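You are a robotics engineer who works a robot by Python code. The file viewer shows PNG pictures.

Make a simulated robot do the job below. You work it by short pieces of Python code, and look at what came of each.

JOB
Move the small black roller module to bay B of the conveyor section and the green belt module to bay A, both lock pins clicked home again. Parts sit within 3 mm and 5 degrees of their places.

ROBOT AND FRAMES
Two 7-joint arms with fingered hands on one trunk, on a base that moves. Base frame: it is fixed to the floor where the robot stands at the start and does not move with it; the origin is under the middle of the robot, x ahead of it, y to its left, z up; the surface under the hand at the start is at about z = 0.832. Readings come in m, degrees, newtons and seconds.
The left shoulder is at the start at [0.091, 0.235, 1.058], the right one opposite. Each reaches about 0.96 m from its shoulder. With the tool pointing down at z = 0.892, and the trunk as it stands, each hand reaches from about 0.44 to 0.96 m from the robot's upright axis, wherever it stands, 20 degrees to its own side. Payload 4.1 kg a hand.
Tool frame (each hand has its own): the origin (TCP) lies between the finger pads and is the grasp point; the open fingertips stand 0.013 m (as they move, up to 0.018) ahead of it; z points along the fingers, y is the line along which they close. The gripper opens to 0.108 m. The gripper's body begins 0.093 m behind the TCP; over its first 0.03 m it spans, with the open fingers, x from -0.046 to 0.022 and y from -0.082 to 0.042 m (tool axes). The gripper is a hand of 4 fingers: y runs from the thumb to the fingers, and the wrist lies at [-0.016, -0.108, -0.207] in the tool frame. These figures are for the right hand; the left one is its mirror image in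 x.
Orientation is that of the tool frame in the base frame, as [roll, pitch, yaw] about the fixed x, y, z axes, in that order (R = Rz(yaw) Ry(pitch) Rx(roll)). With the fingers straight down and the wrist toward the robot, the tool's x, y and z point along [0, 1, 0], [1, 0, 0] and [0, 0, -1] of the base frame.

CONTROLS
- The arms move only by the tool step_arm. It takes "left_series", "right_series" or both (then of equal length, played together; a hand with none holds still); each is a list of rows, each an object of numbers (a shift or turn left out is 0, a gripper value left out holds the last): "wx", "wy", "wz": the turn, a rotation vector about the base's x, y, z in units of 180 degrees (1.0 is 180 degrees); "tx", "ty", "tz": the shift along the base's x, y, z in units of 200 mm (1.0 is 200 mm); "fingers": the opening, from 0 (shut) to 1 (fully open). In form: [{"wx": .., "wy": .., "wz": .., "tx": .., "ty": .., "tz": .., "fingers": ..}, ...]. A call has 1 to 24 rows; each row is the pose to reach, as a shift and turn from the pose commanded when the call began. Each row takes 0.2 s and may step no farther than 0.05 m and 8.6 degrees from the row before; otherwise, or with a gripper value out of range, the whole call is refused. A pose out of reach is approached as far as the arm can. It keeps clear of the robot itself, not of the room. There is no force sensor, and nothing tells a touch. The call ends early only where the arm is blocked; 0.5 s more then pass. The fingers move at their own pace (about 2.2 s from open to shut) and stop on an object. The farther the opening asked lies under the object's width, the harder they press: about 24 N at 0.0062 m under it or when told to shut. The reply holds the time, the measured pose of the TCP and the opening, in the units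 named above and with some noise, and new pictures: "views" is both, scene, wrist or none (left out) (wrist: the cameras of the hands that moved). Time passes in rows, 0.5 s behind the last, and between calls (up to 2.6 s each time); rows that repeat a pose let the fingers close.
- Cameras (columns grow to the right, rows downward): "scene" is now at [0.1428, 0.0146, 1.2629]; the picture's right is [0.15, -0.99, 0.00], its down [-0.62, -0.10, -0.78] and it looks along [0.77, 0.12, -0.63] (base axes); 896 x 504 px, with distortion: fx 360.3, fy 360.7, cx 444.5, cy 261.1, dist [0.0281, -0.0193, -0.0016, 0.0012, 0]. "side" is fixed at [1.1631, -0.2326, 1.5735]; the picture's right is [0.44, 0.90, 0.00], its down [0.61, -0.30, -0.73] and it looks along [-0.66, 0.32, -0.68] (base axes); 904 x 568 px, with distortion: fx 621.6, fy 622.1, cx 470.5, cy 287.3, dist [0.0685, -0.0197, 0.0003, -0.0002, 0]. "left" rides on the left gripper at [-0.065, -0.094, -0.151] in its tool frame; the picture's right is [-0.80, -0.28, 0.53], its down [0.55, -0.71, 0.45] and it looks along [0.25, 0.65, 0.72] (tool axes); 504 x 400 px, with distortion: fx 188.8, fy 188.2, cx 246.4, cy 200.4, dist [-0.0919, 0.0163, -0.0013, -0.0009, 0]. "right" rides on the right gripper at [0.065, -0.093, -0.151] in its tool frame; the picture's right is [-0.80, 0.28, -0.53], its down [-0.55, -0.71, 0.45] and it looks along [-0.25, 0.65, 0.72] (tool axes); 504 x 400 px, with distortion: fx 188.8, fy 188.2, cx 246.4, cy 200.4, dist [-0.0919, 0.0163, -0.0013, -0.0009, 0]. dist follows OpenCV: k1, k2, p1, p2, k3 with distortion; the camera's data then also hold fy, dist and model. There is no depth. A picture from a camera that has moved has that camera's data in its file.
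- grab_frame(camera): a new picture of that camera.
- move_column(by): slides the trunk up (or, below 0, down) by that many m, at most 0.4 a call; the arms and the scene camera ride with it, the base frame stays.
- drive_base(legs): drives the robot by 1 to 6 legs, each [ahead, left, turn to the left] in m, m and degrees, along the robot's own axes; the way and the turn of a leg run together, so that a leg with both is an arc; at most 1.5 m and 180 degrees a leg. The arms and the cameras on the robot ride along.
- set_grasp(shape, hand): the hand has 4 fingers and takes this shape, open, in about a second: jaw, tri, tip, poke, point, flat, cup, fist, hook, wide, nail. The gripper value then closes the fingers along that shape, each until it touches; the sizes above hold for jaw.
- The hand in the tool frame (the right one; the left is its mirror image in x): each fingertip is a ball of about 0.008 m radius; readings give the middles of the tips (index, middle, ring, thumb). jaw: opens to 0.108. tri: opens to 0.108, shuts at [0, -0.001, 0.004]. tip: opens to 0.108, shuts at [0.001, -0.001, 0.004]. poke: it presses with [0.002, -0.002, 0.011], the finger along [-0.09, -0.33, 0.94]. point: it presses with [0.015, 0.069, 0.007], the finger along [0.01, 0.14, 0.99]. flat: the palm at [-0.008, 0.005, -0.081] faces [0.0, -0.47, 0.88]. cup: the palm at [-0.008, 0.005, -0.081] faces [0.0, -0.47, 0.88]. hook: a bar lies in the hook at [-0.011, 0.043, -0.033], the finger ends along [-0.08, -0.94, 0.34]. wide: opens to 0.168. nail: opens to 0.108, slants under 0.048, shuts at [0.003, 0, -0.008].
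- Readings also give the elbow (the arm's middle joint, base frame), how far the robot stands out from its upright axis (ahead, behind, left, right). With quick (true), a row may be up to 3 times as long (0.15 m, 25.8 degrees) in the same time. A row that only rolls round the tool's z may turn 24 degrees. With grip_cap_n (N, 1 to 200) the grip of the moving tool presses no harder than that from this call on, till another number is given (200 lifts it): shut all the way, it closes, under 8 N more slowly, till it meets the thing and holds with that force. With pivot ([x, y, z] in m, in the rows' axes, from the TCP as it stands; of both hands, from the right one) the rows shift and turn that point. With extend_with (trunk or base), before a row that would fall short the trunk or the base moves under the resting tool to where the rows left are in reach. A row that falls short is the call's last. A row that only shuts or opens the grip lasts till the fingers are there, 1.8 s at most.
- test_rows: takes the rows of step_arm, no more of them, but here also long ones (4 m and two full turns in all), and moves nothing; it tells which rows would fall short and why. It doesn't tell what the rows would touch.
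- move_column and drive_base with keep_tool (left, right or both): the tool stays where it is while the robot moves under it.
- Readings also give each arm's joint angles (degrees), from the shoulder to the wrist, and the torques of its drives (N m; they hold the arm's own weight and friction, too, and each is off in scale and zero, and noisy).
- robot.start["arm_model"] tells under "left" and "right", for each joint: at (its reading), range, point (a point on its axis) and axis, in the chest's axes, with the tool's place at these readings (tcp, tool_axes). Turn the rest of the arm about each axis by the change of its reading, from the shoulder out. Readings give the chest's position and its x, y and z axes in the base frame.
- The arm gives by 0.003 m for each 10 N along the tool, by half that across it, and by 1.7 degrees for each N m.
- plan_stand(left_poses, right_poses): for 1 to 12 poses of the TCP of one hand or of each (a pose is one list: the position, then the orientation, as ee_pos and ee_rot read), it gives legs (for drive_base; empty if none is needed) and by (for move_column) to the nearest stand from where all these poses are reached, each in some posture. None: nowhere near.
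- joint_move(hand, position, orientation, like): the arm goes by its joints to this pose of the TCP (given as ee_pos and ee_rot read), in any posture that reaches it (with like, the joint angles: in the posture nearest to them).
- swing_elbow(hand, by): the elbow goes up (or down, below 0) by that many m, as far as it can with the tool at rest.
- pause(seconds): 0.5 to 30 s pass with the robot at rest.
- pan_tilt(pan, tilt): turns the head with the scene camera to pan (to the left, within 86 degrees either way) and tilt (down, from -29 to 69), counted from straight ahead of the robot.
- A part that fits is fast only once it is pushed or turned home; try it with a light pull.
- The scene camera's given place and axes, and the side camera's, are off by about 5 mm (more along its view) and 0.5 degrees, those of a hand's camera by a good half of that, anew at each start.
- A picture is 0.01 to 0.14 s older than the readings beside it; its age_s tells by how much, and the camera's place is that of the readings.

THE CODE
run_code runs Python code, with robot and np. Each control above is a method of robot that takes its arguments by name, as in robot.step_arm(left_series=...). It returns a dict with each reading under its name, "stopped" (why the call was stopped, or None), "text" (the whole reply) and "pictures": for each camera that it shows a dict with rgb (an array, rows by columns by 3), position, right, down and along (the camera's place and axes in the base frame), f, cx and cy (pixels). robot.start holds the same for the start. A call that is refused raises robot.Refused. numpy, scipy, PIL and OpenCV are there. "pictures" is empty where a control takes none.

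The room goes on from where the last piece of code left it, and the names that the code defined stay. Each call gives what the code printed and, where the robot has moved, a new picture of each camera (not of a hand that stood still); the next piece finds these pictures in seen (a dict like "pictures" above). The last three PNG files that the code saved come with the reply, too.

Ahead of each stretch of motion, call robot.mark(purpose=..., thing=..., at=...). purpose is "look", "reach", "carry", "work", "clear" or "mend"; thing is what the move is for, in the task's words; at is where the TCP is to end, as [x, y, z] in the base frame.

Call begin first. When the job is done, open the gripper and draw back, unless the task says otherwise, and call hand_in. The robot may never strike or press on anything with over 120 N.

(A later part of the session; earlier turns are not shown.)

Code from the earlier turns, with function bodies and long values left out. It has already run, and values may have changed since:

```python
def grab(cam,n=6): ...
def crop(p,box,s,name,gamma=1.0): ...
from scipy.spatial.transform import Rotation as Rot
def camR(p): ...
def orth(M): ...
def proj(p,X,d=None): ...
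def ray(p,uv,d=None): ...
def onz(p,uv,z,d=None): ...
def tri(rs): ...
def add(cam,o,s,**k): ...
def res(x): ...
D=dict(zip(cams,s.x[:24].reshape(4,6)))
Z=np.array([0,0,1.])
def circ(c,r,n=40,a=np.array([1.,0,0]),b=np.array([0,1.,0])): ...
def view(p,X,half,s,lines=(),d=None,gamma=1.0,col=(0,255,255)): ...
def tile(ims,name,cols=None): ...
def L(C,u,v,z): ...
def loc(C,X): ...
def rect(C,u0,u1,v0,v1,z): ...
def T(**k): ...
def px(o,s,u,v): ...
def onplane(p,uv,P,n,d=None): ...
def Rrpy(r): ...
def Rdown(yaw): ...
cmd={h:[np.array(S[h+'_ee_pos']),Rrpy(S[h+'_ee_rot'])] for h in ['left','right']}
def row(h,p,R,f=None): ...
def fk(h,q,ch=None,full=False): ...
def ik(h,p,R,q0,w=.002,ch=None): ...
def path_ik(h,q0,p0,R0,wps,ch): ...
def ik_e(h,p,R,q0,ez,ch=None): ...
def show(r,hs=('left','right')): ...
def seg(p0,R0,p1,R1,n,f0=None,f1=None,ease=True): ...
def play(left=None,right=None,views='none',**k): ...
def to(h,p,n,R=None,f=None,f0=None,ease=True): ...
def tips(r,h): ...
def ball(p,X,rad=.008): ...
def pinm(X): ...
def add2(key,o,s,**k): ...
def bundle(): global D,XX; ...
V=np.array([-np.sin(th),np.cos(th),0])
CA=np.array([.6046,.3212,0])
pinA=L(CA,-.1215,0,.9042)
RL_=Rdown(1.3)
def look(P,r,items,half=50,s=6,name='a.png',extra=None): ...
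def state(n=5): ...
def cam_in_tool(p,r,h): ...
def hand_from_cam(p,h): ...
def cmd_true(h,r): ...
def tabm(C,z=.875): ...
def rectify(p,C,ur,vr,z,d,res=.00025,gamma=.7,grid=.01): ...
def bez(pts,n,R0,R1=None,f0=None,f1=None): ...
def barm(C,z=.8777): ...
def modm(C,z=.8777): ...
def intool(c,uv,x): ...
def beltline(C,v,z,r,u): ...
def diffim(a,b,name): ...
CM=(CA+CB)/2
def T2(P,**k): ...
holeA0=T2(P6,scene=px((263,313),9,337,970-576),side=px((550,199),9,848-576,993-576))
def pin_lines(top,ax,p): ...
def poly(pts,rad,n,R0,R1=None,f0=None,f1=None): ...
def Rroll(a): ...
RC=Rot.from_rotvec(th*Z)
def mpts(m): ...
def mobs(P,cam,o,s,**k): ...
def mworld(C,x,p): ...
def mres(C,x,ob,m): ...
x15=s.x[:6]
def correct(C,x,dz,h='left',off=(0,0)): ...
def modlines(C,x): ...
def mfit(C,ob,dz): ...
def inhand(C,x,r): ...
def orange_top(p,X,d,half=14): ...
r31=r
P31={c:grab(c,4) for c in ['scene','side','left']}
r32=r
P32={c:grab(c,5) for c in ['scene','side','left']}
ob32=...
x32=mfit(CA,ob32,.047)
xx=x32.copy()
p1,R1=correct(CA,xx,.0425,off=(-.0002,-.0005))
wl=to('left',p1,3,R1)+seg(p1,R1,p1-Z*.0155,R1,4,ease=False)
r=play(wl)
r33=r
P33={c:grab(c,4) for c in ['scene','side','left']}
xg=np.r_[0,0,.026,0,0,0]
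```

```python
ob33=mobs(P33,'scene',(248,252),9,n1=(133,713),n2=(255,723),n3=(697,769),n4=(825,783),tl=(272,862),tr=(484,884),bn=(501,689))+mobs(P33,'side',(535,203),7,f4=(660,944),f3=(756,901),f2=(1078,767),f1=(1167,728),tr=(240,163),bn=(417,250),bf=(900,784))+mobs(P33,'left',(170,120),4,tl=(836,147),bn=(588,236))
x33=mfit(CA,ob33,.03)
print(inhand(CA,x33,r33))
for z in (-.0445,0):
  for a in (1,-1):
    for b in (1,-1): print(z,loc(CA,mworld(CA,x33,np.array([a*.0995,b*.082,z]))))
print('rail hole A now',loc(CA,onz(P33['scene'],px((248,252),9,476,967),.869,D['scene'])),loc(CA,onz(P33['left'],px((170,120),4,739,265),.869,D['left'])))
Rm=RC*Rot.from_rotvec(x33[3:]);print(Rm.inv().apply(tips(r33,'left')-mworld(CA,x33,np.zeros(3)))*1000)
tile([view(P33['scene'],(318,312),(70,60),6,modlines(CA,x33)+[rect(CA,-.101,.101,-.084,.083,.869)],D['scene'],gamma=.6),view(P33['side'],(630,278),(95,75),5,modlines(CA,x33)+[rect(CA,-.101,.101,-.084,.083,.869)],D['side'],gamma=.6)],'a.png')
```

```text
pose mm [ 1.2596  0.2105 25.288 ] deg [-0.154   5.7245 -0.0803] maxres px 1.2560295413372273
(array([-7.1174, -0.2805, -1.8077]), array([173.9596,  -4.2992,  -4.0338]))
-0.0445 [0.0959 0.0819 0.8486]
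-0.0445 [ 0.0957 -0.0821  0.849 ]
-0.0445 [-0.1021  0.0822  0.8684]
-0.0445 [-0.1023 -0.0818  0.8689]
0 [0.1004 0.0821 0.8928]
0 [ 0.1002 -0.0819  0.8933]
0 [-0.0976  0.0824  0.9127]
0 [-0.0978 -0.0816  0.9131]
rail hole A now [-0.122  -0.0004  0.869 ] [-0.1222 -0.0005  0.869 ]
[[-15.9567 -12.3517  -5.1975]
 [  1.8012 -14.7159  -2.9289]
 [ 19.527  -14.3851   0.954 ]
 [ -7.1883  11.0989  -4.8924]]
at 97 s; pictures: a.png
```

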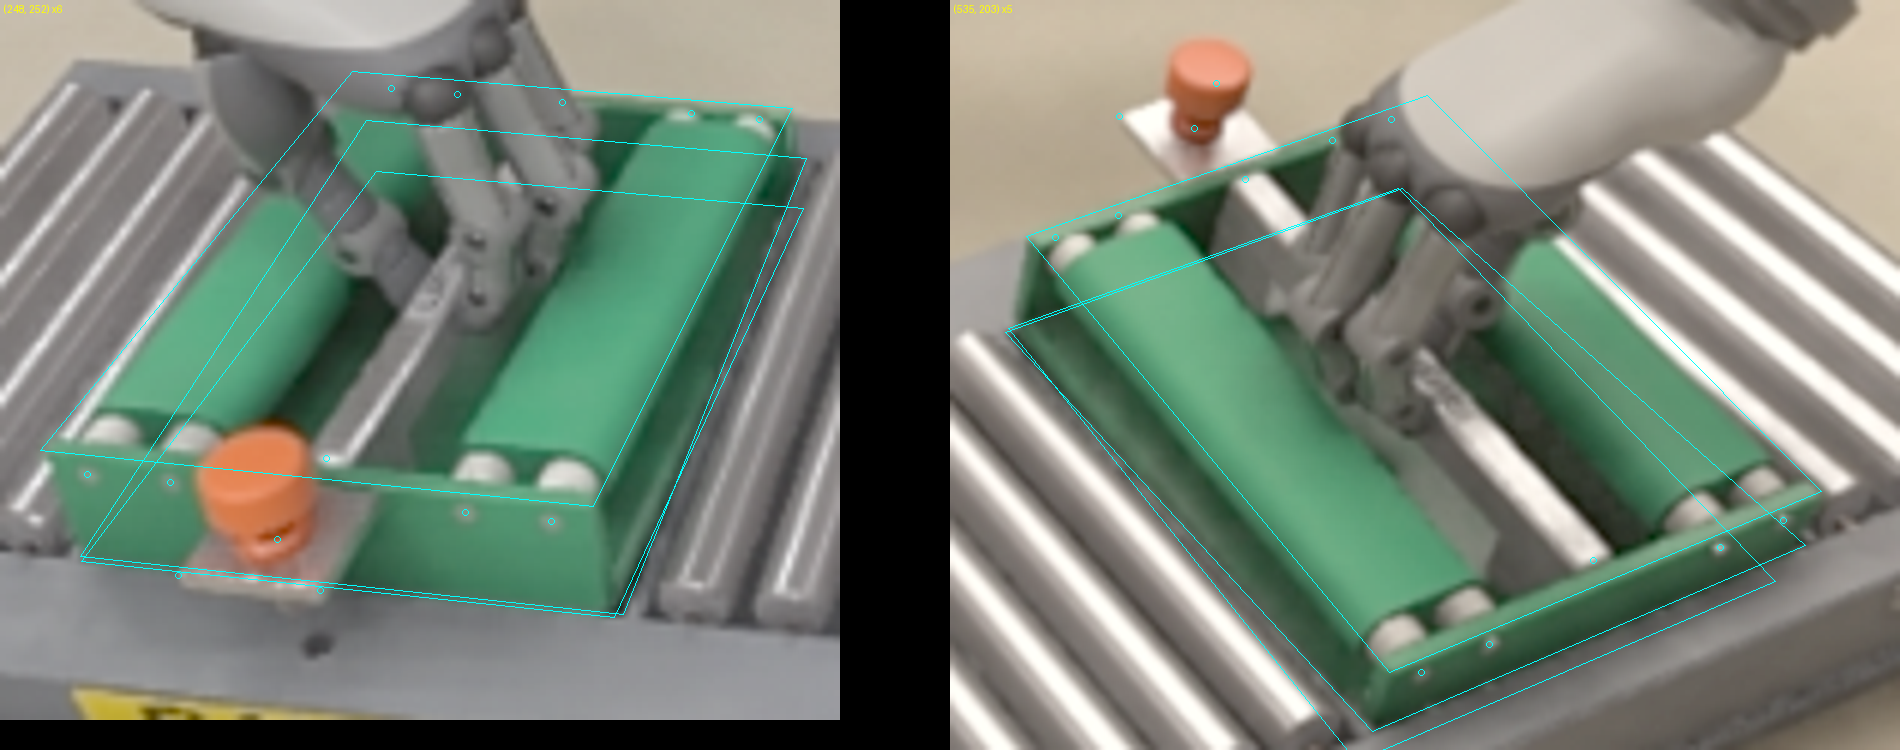

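```python
robot.mark(purpose='mend',thing='green belt module off the rim and into bay A',at=list(L(CA,-.006,0,.875)))
o=mworld(CA,x33,np.zeros(3));pc0,Rc0=cmd['left'][0].copy(),cmd['left'][1]
def mod_to(u,v,dz,dpitch):
    dR=Rot.from_rotvec(np.radians(dpitch)*V)
    return (L(CA,u,v,.8777+dz)+dR.apply(pc0-o),dR*Rc0,None)
wl=[mod_to(.0028,-.0002,.0265,0),mod_to(.0038,-.0004,.027,0),mod_to(.0038,-.0004,.0265,-.5),mod_to(.0031,-.0004,.0255,-1.7),mod_to(.0023,-.0004,.0245,-3),mod_to(.0014,-.0004,.0235,-4.2),mod_to(.0008,-.0004,.023,-5)]
r=play(wl);r34=r
P34={c:grab(c,4) for c in ['scene','side','left']}
xg=np.r_[0,0,.023,0,0,0]
tile([view(P34['scene'],(318,312),(70,60),9,modlines(CA,xg),D['scene'],gamma=.6)],'a.png')
tile([view(P34['side'],(630,278),(95,75),7,modlines(CA,xg),D['side'],gamma=.6)],'b.png')
tile([view(P34['left'],(295,245),(125,125),4,modlines(CA,xg),D['left'],gamma=.6)],'c.png')
```

```text
left err mm [-0.5 -1.  -0.9] deg [-0.47  0.03  0.23]
stopped None t 98.7 chest [0.0055, 0.0007, 1.1721]
left [0.5966, 0.3202, 0.8987] [173.5, -3.8, -2.9] w 0.011 elbow [0.2754, 0.5363, 1.0372] 
   q [34.9, 58.2, -18.8, 98.3, 104.7, -85.2, -60.7] tq [24.62, 15.9, 14.5, 4.76, 0.91, 1.06, 0.15] 
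   tips [[-0.0082, 0.0123, 0.0041], [0.0098, 0.0135, 0.0033], [0.0274, 0.0107, -0.0005], [-0.0011, -0.0116, 0.0018]]
at 99 s; pictures: scene, left, side, a.png, b.png, c.png
```

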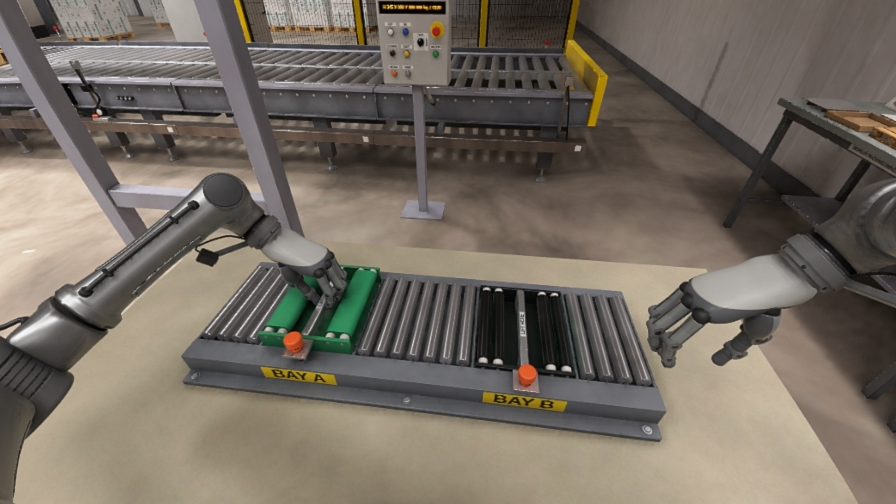

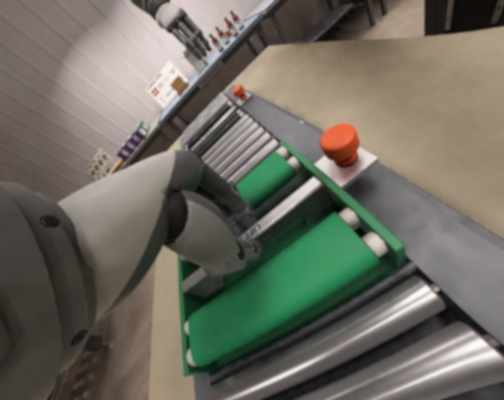

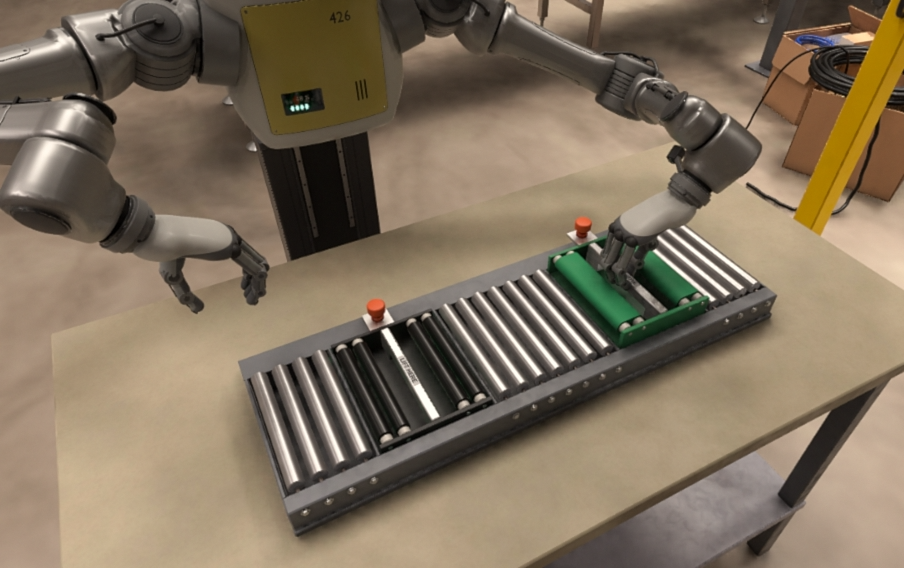

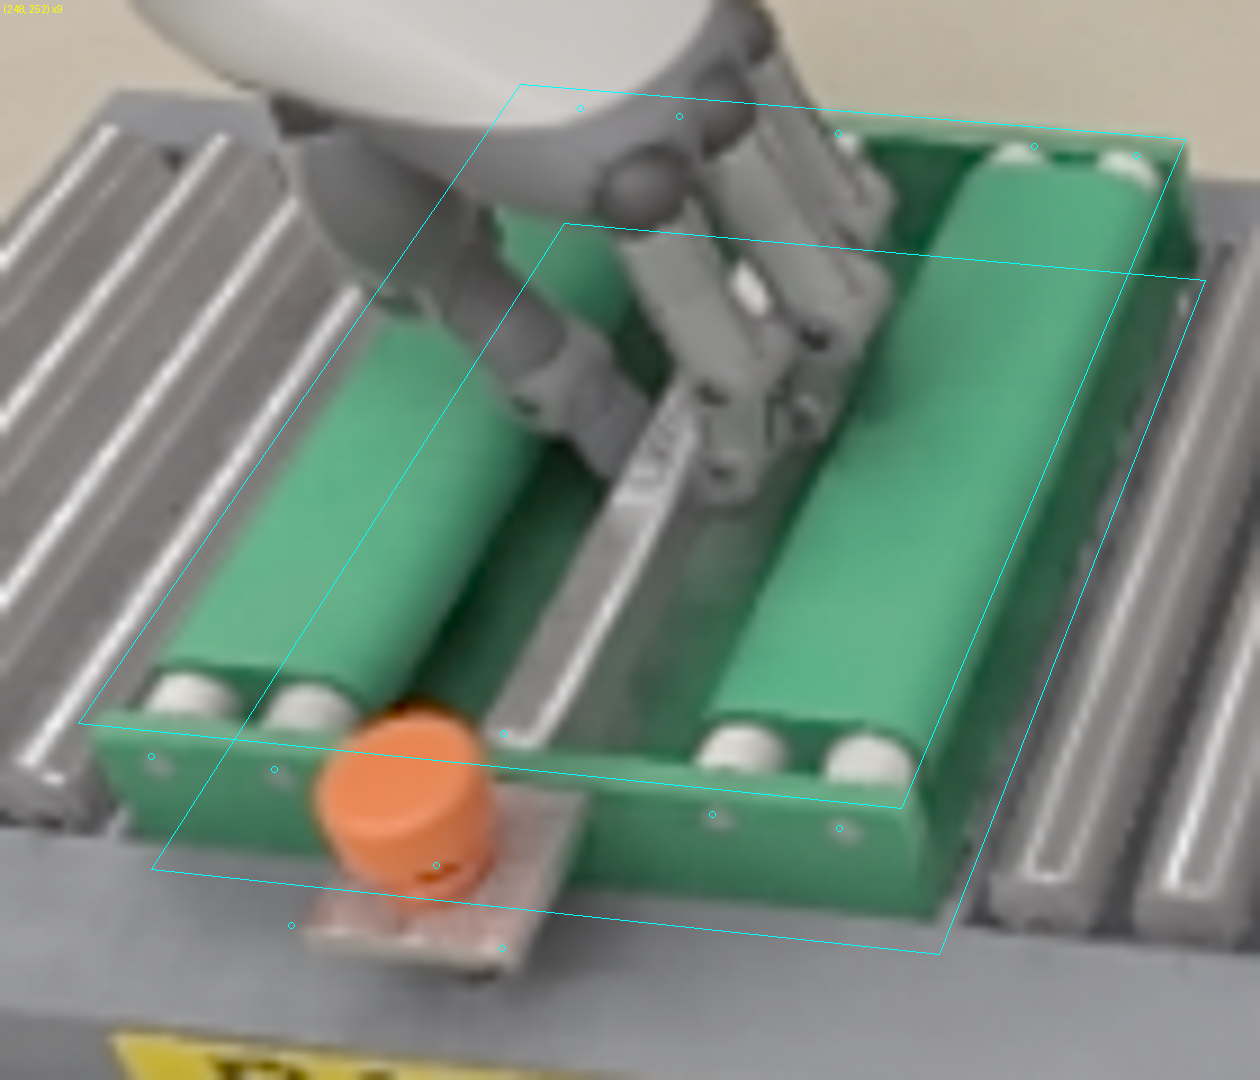

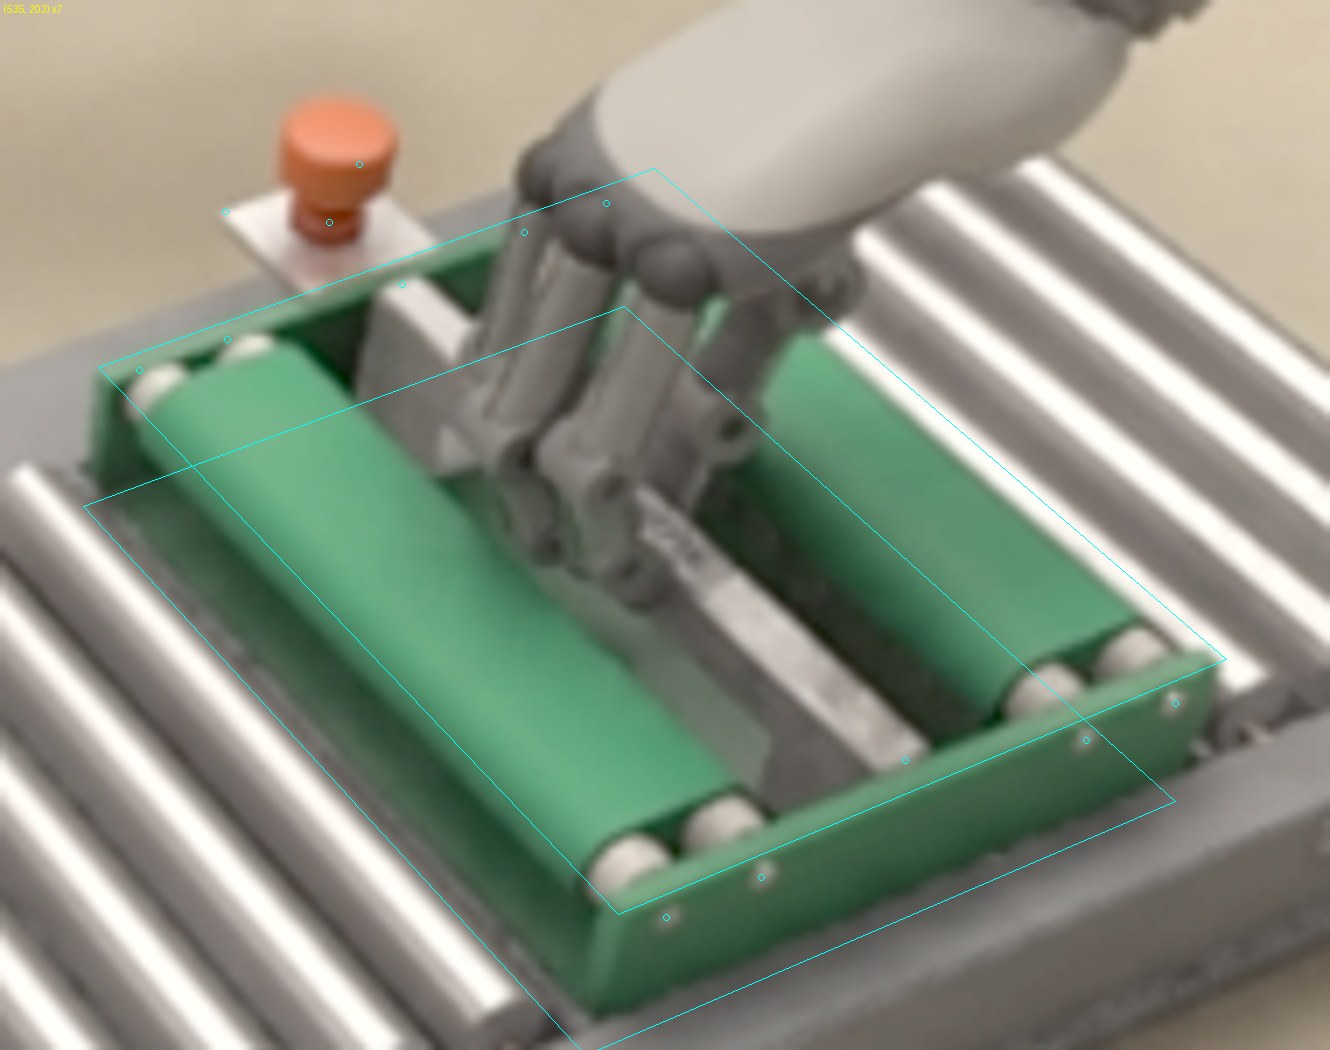

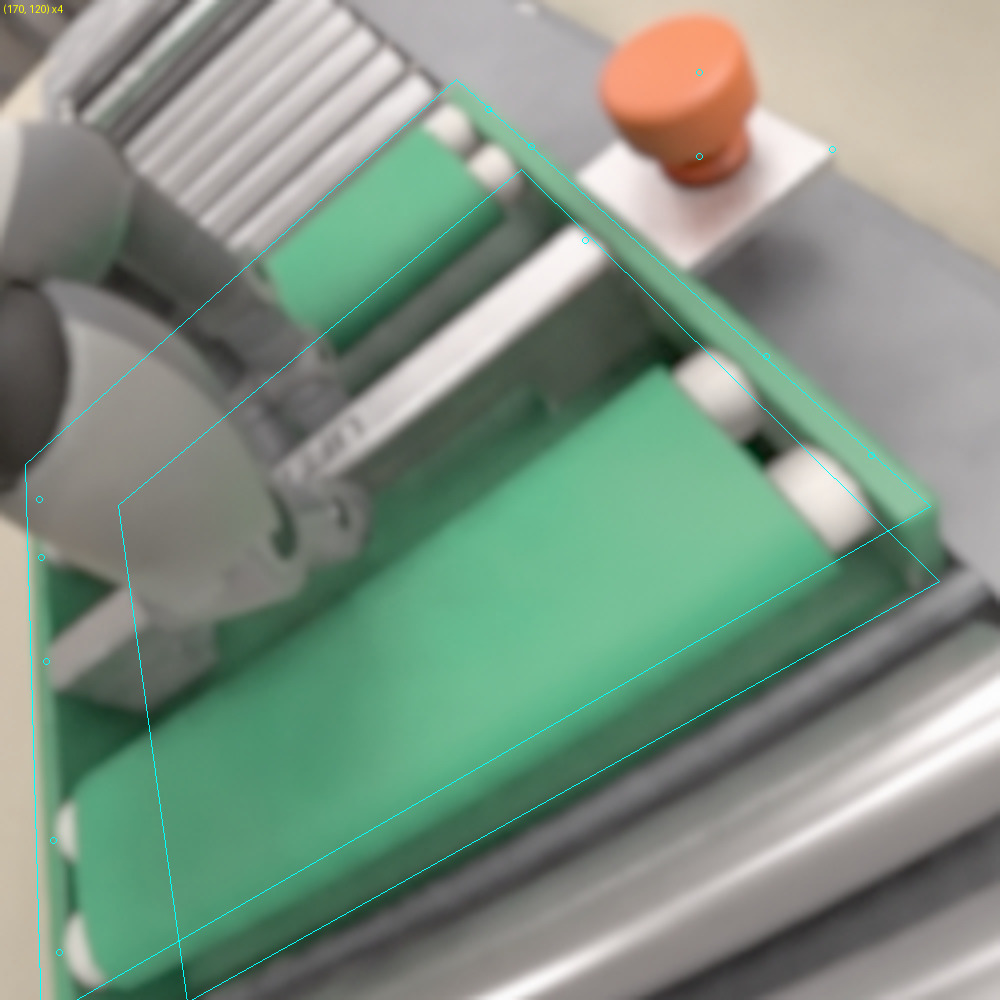

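```python
robot.mark(purpose='carry',thing='green belt module down into bay A',at=list(L(CA,-.006,0,.875)))
p0=cmd['left'][0].copy();R0=cmd['left'][1];R1=Rot.from_rotvec(np.radians(-.3)*Z)*R0
p1=p0+[0,.0004,-.004]
wl=seg(p0,R0,p1,R1,2,ease=False)+seg(p1,R1,p1-Z*.0215,R1,6,ease=False)
r=play(wl);r35=r
P35={c:grab(c,4) for c in ['scene','side','left']}
xg=np.zeros(6)
tile([view(P35['scene'],(318,318),(70,60),7,modlines(CA,xg)+pinm(pinA),D['scene'],gamma=.6),view(P35['side'],(630,283),(95,84),5,modlines(CA,xg)+pinm(pinA),D['side'],gamma=.6)],'a.png')
tile([view(P35['left'],(295,245),(125,125),4,modlines(CA,xg),D['left'],gamma=.6)],'c.png')
```

```text
left err mm [-0.5 -0.2  1.3] deg [-0.39 -0.37 -0.07]
stopped None t 100.8 chest [0.0046, -0.0002, 1.1741]
left [0.5966, 0.3214, 0.8754] [173.6, -4.2, -3.5] w 0.0096 elbow [0.2715, 0.5363, 1.0264] 
   q [33.7, 57.5, -20.2, 97.3, 103.7, -83.7, -63.5] tq [21.63, 15.08, 12.02, 4.57, 0.77, 0.55, 0.19] 
   tips [[-0.0082, 0.0123, 0.0041], [0.0094, 0.0116, 0.0037], [0.028, 0.0103, 0.0012], [0.0002, -0.0121, 0.0027]]
at 101 s; pictures: scene, left, side, a.png, c.png
```

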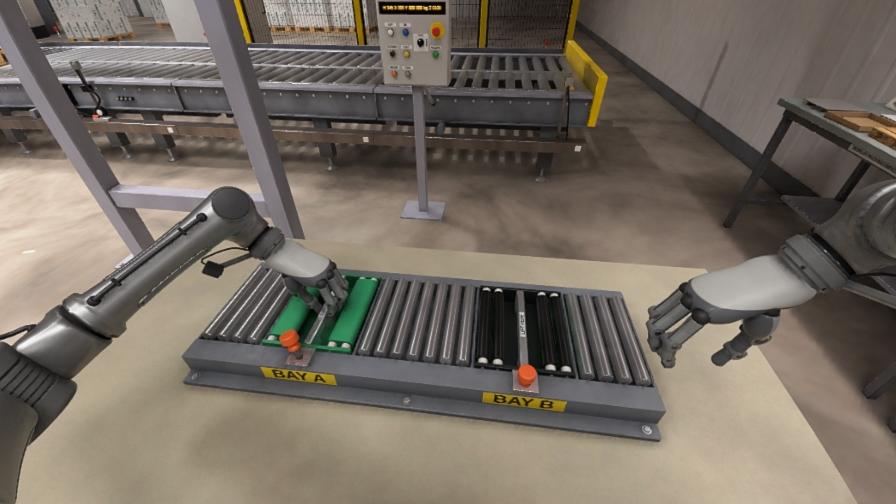

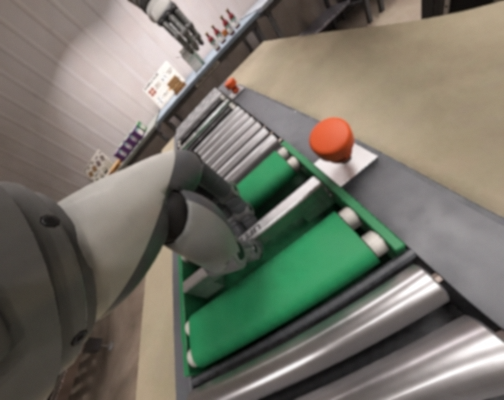

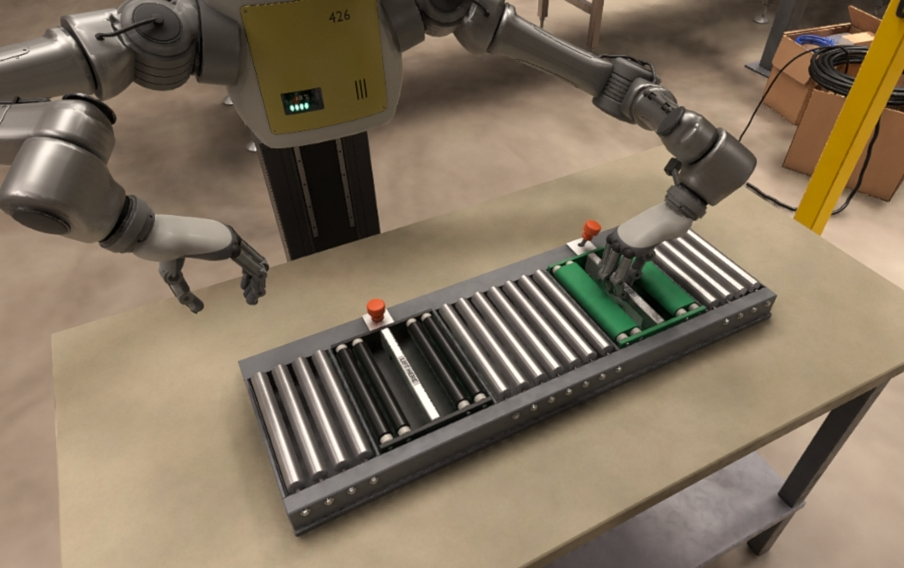

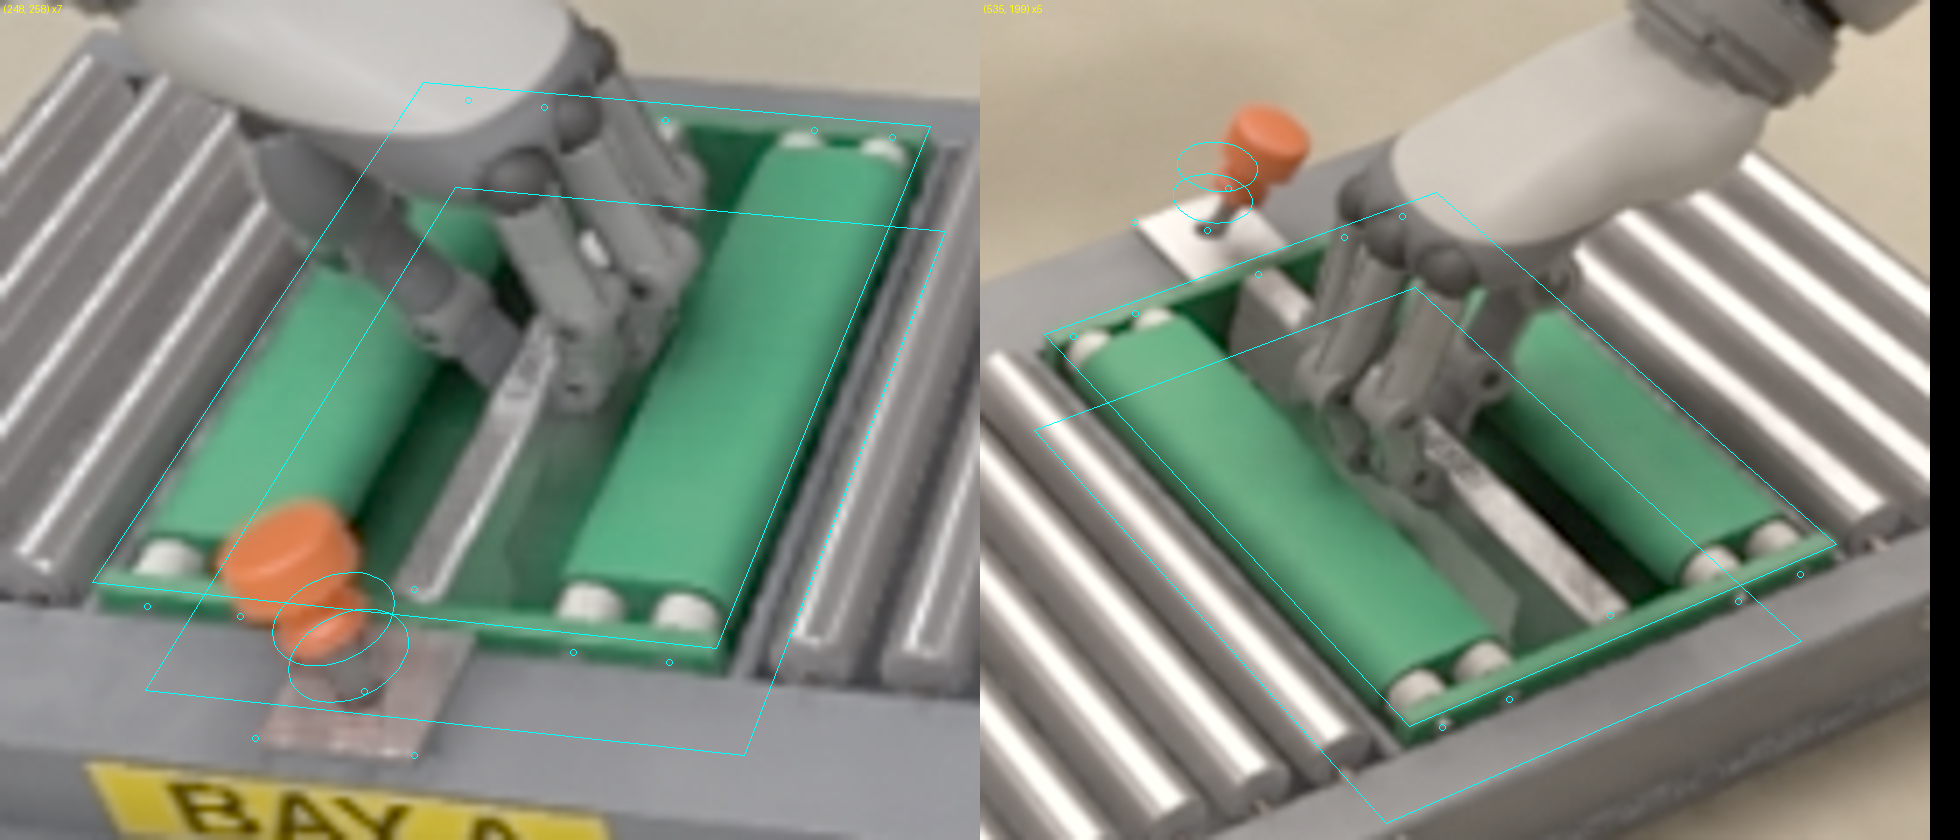

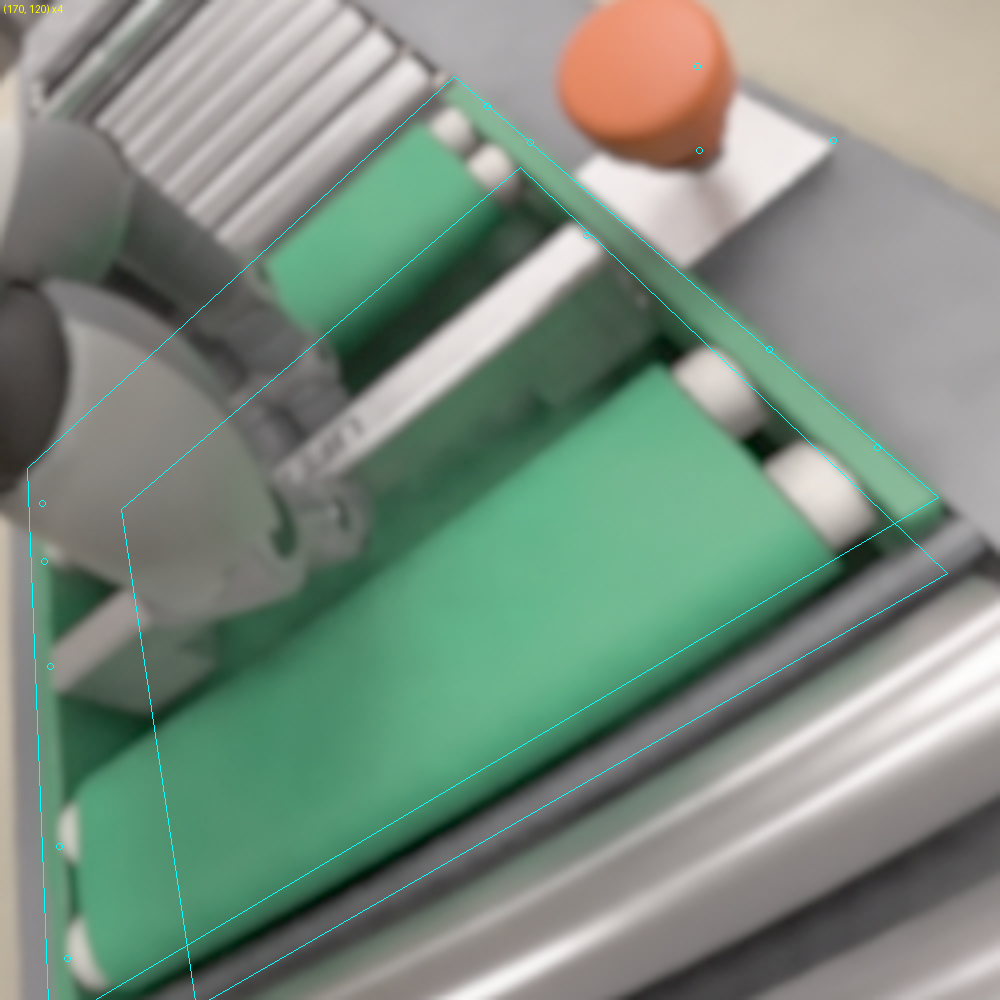

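```python
P35['right']=grab('right',4)
X=holeA0+[.004,.005,.025]
tile([view(P35['scene'],X,22,14,[],D['scene'],.7),view(P35['side'],X,22,14,[],D['side'],.7),view(P35['left'],X,44,7,[],D['left'],.8),view(P35['right'],X,22,14,[],D['right'],.7)],'a.png',2)
```

```text
at 101 s; pictures: a.png
```

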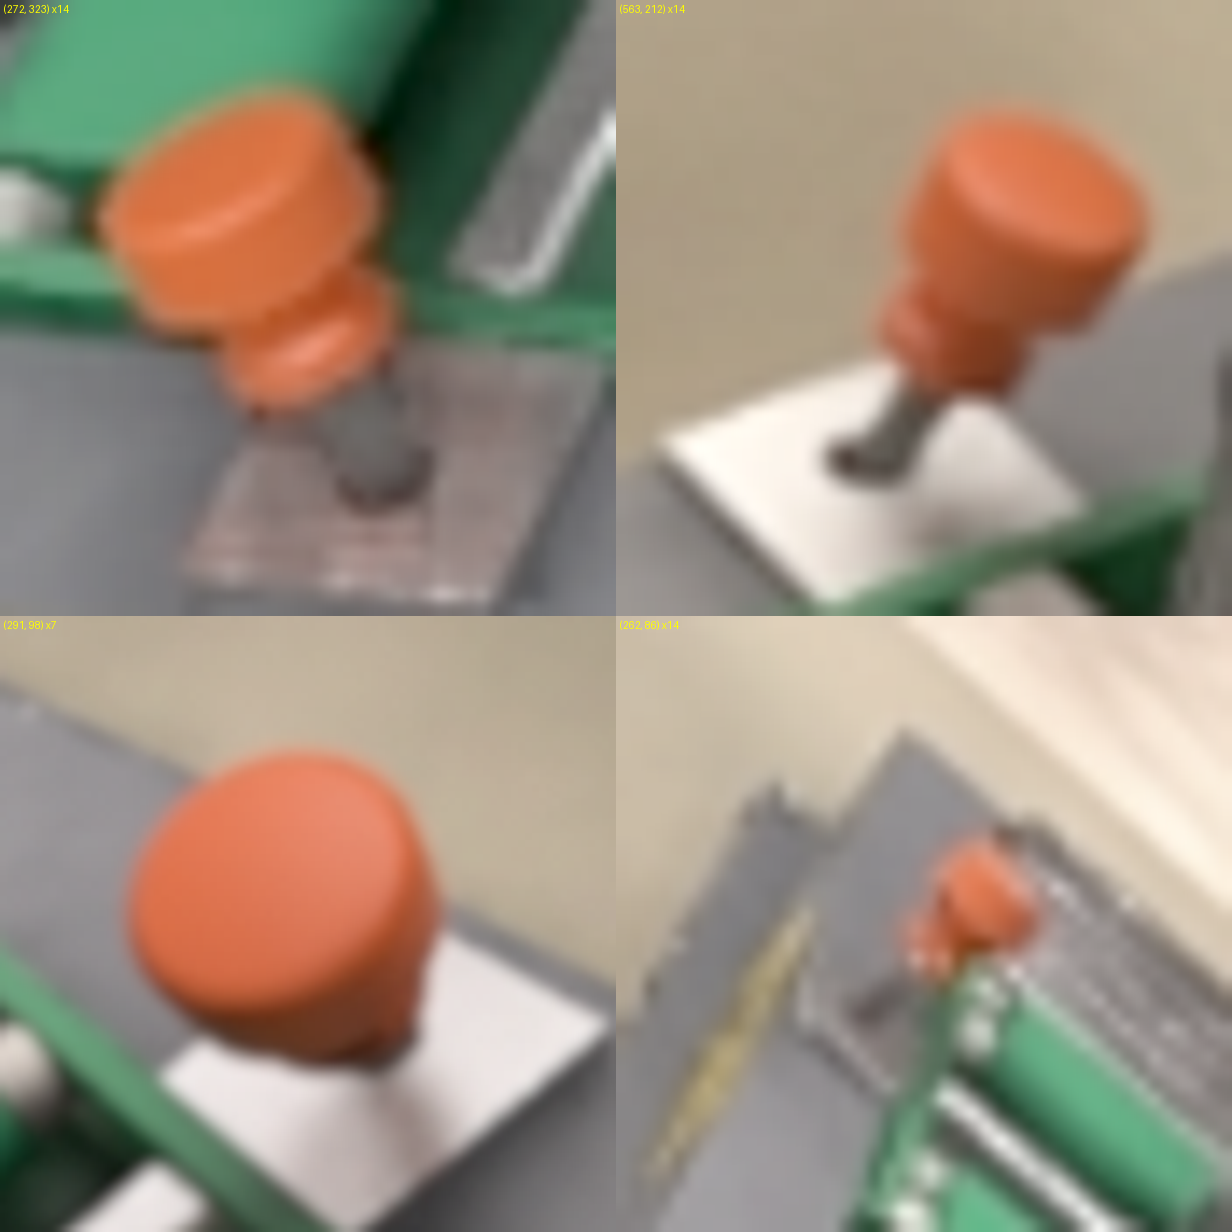

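```python
topA=T2(P35,scene=px((272,323),14,213,170),side=px((563,212),14,1042-616,183),left=px((291,98),7,270,878-616))
baseA=T2(P35,scene=px((272,323),14,378,470),side=px((563,212),14,880-616,460))
axA=(baseA-topA)/np.linalg.norm(baseA-topA);print(topA,baseA,axA,np.degrees(np.arccos(-axA[2])),np.linalg.norm(baseA-topA),'tip',topA+axA*.056,'rail hole',L(CA,-.122,-.0005,.869))
tile([view(P35['scene'],X,22,14,pin_lines(topA,axA,0),D['scene'],.7),view(P35['side'],X,22,14,pin_lines(topA,axA,0),D['side'],.7),view(P35['left'],X,44,7,pin_lines(topA,axA,0),D['left'],.8),view(P35['right'],X,22,14,pin_lines(topA,axA,0),D['right'],.7)],'a.png',2)
```

```text
[0.4916 0.3333 0.9199] [0.4836 0.3207 0.8756] [-0.1715 -0.2698 -0.9475] 18.645238752444474 0.046664350616124395 tip [0.482  0.3182 0.8668] rail hole [0.4826 0.3179 0.869 ]
at 101 s; pictures: a.png
```

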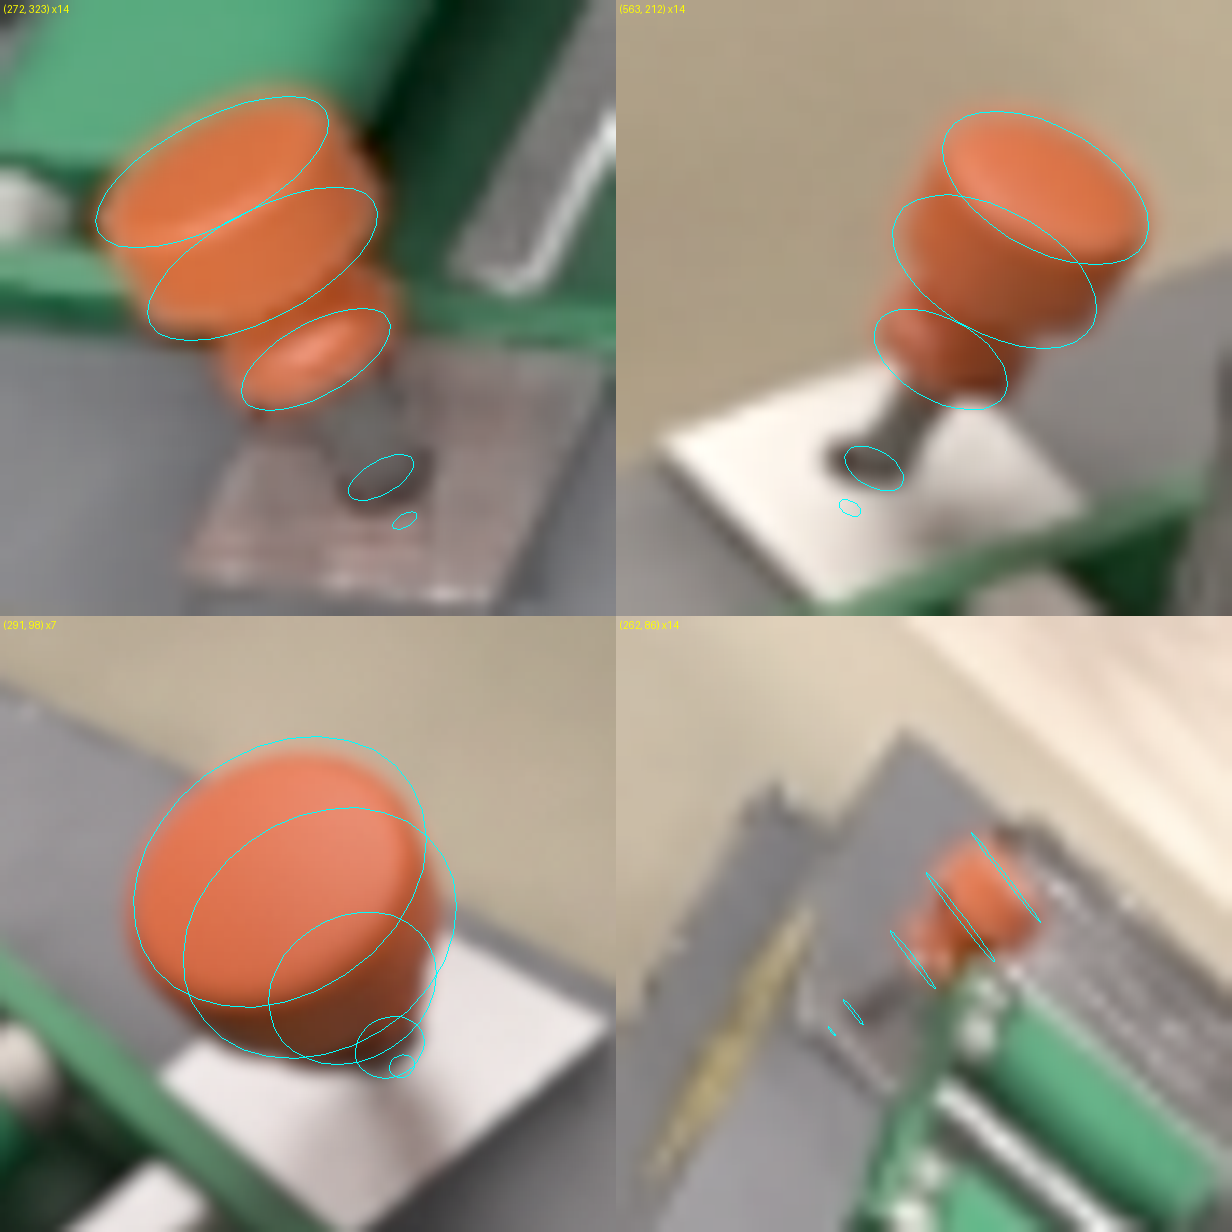

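```python
p1=cmd['left'][0].copy();R1=cmd['left'][1]
robot.mark(purpose='clear',thing='green belt module',at=list(p1+Z*.035))
r=play([(p1,R1,.14),(p1,R1,.14),(p1+Z*.01,R1,.14),(p1+Z*.03,R1,.14)])
Pq={c:grab(c,3) for c in ['scene','side']}
print(orange_top(P35['side'],topA,D['side']),orange_top(Pq['side'],topA,D['side']))
def align(ax):
    c=np.cross(-Z,ax);return Rot.from_rotvec(c/np.linalg.norm(c)*np.arccos(-ax[2]))*RL_
RP=align(axA)
gP=topA+axA*.003+RP.apply([-.0008,-.0008,0])
robot.mark(purpose='reach',thing='lock pin A',at=list(gP))
p0=cmd['left'][0].copy();pre=gP-axA*.03
print(robot.test_rows(left_series=[row('left',pre,RP),row('left',gP,RP)])['text'])
wl=bez([p0,p0+[0,0,.07],pre-axA*.05,pre],11,R1,RP,.14,.48)
if np.linalg.norm(orange_top(P35['side'],topA,D['side'])[0]-orange_top(Pq['side'],topA,D['side'])[0])<1.5:
    r=play(wl);r36=r
    P36={c:grab(c,4) for c in ['scene','side','left','right']}
    tile([view(P36[c],topA,36,8,pin_lines(topA,axA,0)+[ball(P36[c],t) for t in tips(r36,'left')],D[c],.7) for c in ['scene','side','left','right']],'a.png',2)
```

```text
left err mm [-1.7  1.3 -1. ] deg [-0.39 -0.37 -0.07]
stopped None t 103.1 chest [0.0042, 0.0006, 1.1737]
left [0.5954, 0.3229, 0.9031] [173.6, -4.2, -3.5] w 0.016 elbow [0.2758, 0.5389, 1.0373] 
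   q [35.0, 58.9, -18.9, 98.4, 105.5, -85.2, -61.5] tq [18.24, 14.91, 10.41, 3.1, 0.14, 0.38, 0.06] 
   tips [[-0.0095, 0.0153, 0.0044], [0.0096, 0.0161, 0.0039], [0.0278, 0.0157, 0.0013], [-0.0007, -0.016, 0.003]]
(array([590.3651, 226.4281]), np.float64(178.986875)) (array([590.276, 226.288]), np.float64(176.15375))
every row is in reach
left fingertips at the last pose, as now bent (base frame): [[0.481, 0.317, 0.919], [0.5, 0.316, 0.915], [0.518, 0.317, 0.915], [0.488, 0.348, 0.91]]
left err mm [ 1.3  1.4 -0.4] deg [-0.03 -0.13  0.22]
stopped None t 106.2 chest [0.004, -0.0001, 1.1732]
left [0.4967, 0.3427, 0.945] [164.3, 10.1, 0.1] w 0.0498 elbow [0.2099, 0.5822, 1.0576] 
   q [24.4, 68.1, -9.4, 105.0, 124.6, -87.1, -51.5] tq [15.64, 16.56, 10.35, 2.52, 0.34, 0.48, 0.13] 
   tips [[-0.0081, 0.0333, 0.0042], [0.0097, 0.0333, 0.0038], [0.028, 0.0343, 0.0001], [0.0032, -0.0338, 0.0035]]
at 106 s; pictures: scene, left, side, a.png
```

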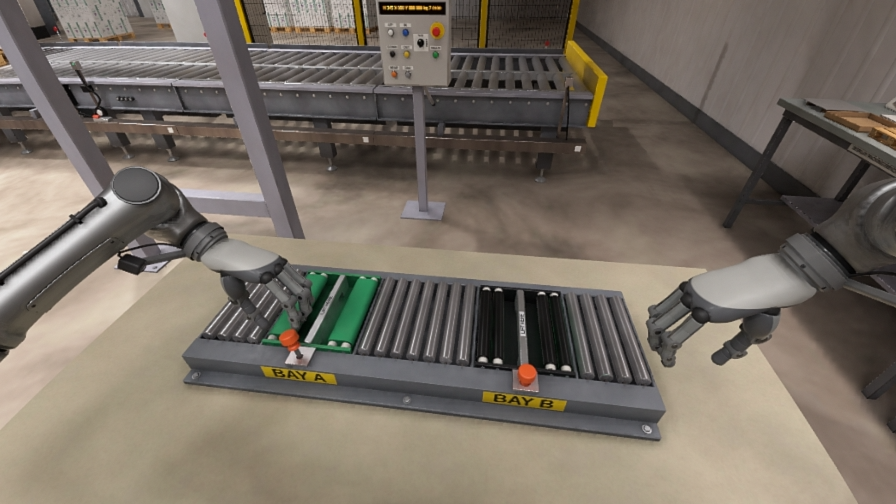

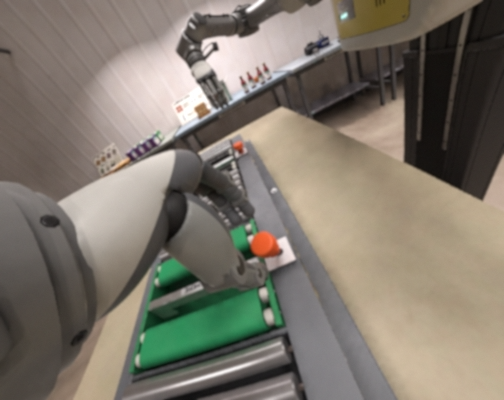

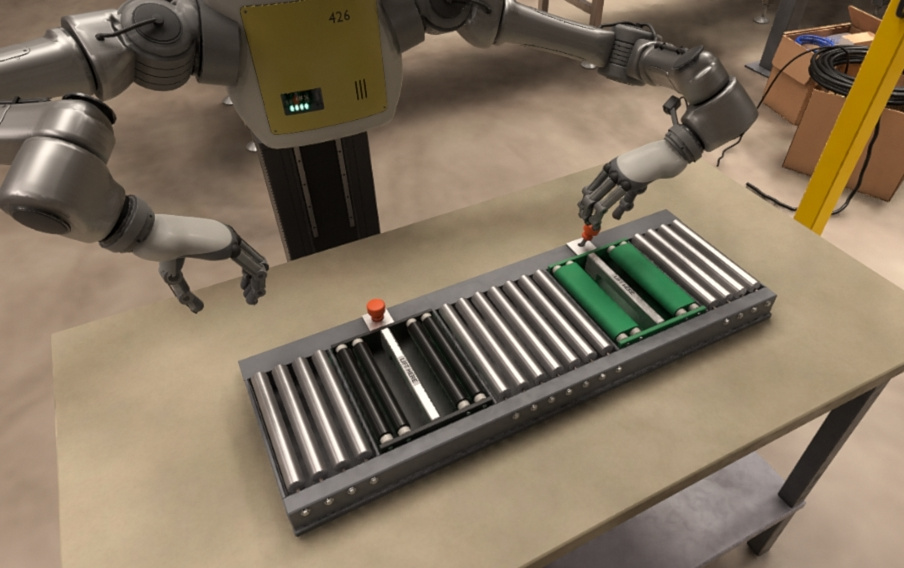

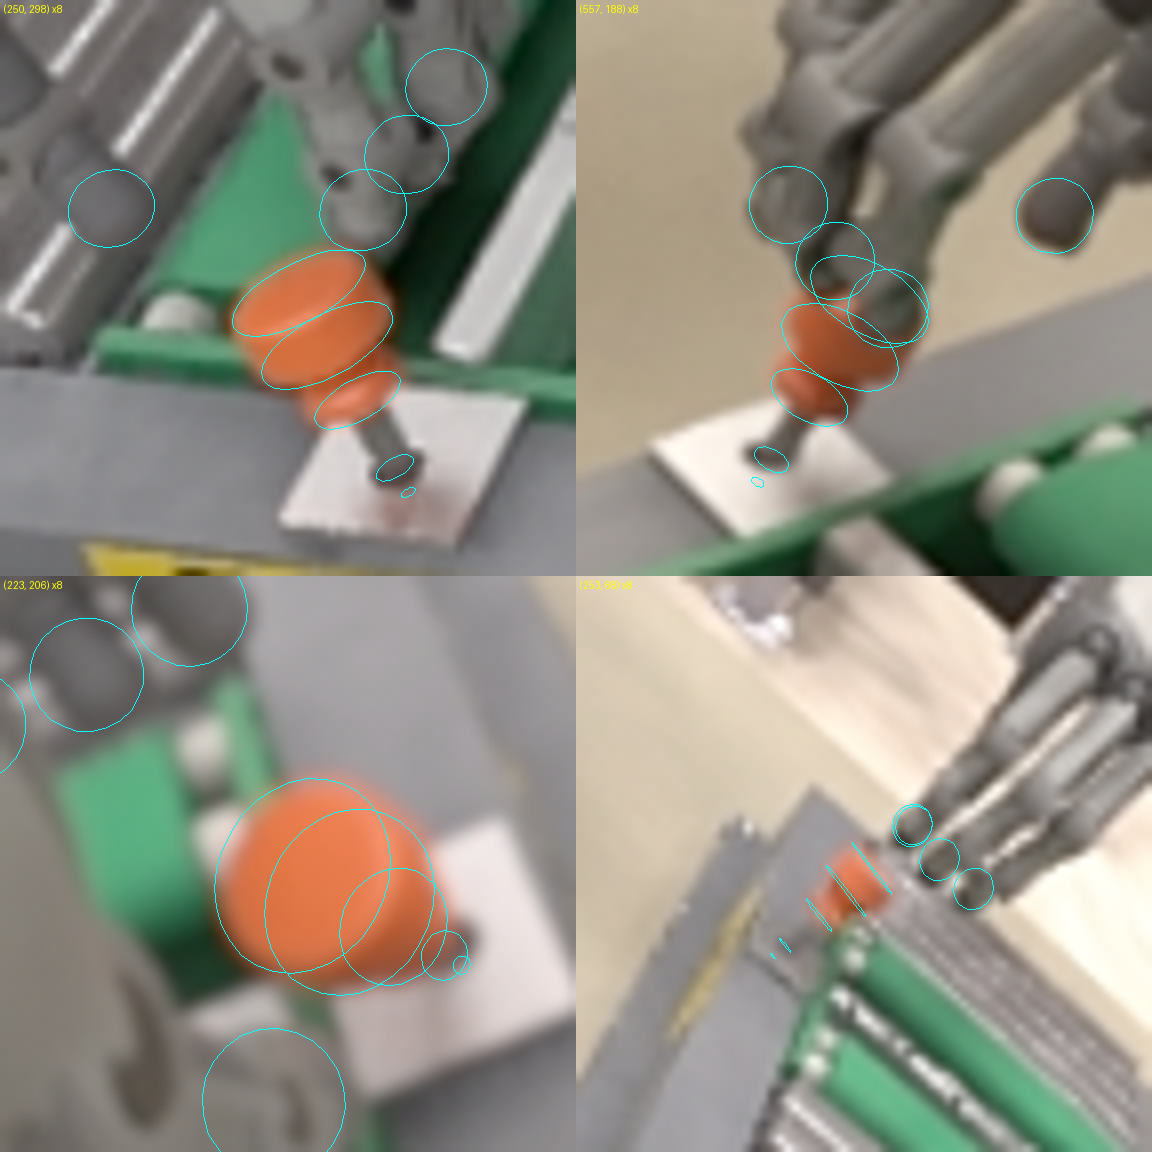

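```python
g=gP+[-.0005,-.001,0]
r=play(to('left',g,4,f=.44)+[(g,RP,.44),(g,RP,0.)]);r37=r
P37={c:grab(c,3) for c in ['scene','side','left']}
piv=topA+axA*.053
robot.mark(purpose='work',thing='stand lock pin A upright and press it home',at=[.4818,.3186,.9])
gU=np.array([.4816,.3186,piv[2]+.0502])
w=(RL_*RP.inv()).as_rotvec();wl=[]
end=piv+Rot.from_rotvec(w).apply(g-piv)
for k in range(1,8):
    s_=k/7;dR=Rot.from_rotvec(w*s_);wl.append((piv+dR.apply(g-piv)+(gU-end)*s_,dR*RP,None))
print(end,gU)
if .013<r['left_width']<.027:
    r=play(wl);r38=r
    P38={c:grab(c,4) for c in ['scene','side','left','right']}
    tv=np.r_[holeA0[:2],gU[2]+.003]
    tile([view(P37[c],holeA0+Z*.025,28,10,[],D[c],.7) for c in ['scene','side','left']]+[view(P38[c],holeA0+Z*.025,28,10,pin_lines(tv,-Z,0),D[c],.7) for c in ['scene','side','left']],'a.png',3)
```

```text
left err mm [-2.3  0.7  0.2] deg [-0.03 -0.13  0.22]
stopped None t 109.2 chest [0.004, -0.0002, 1.1732]
left [0.4874, 0.3329, 0.9171] [164.3, 10.1, 0.1] w 0.0211 elbow [0.1999, 0.5799, 1.0472] 
   q [21.7, 66.7, -10.3, 106.9, 122.2, -84.9, -52.5] tq [14.51, 16.99, 10.43, 2.54, 0.37, 0.27, 0.09] 
   tips [[-0.0091, 0.0152, 0.0033], [0.0097, 0.0174, 0.0034], [0.0276, 0.0109, 0.0], [0.0011, -0.0189, 0.0021]]
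[0.4812 0.3188 0.9193] [0.4816 0.3186 0.9198]
left err mm [0.2 0.1 0.9] deg [-0.09 -0.2   0.3 ]
stopped None t 111.1 chest [0.0037, -0.0004, 1.1732]
left [0.4818, 0.3187, 0.9207] [179.9, -0.2, 1.6] w 0.0179 elbow [0.1947, 0.5888, 1.0702] 
   q [22.0, 71.2, -13.4, 123.4, 105.8, -78.4, -43.5] tq [13.4, 15.56, 10.75, 1.35, -0.22, 0.55, 0.04] 
   tips [[-0.0091, 0.0152, 0.0033], [0.0102, 0.0186, 0.005], [0.0276, 0.0109, 0.0], [0.0002, -0.0177, 0.0019]]
at 111 s; pictures: scene, left, side, a.png
```

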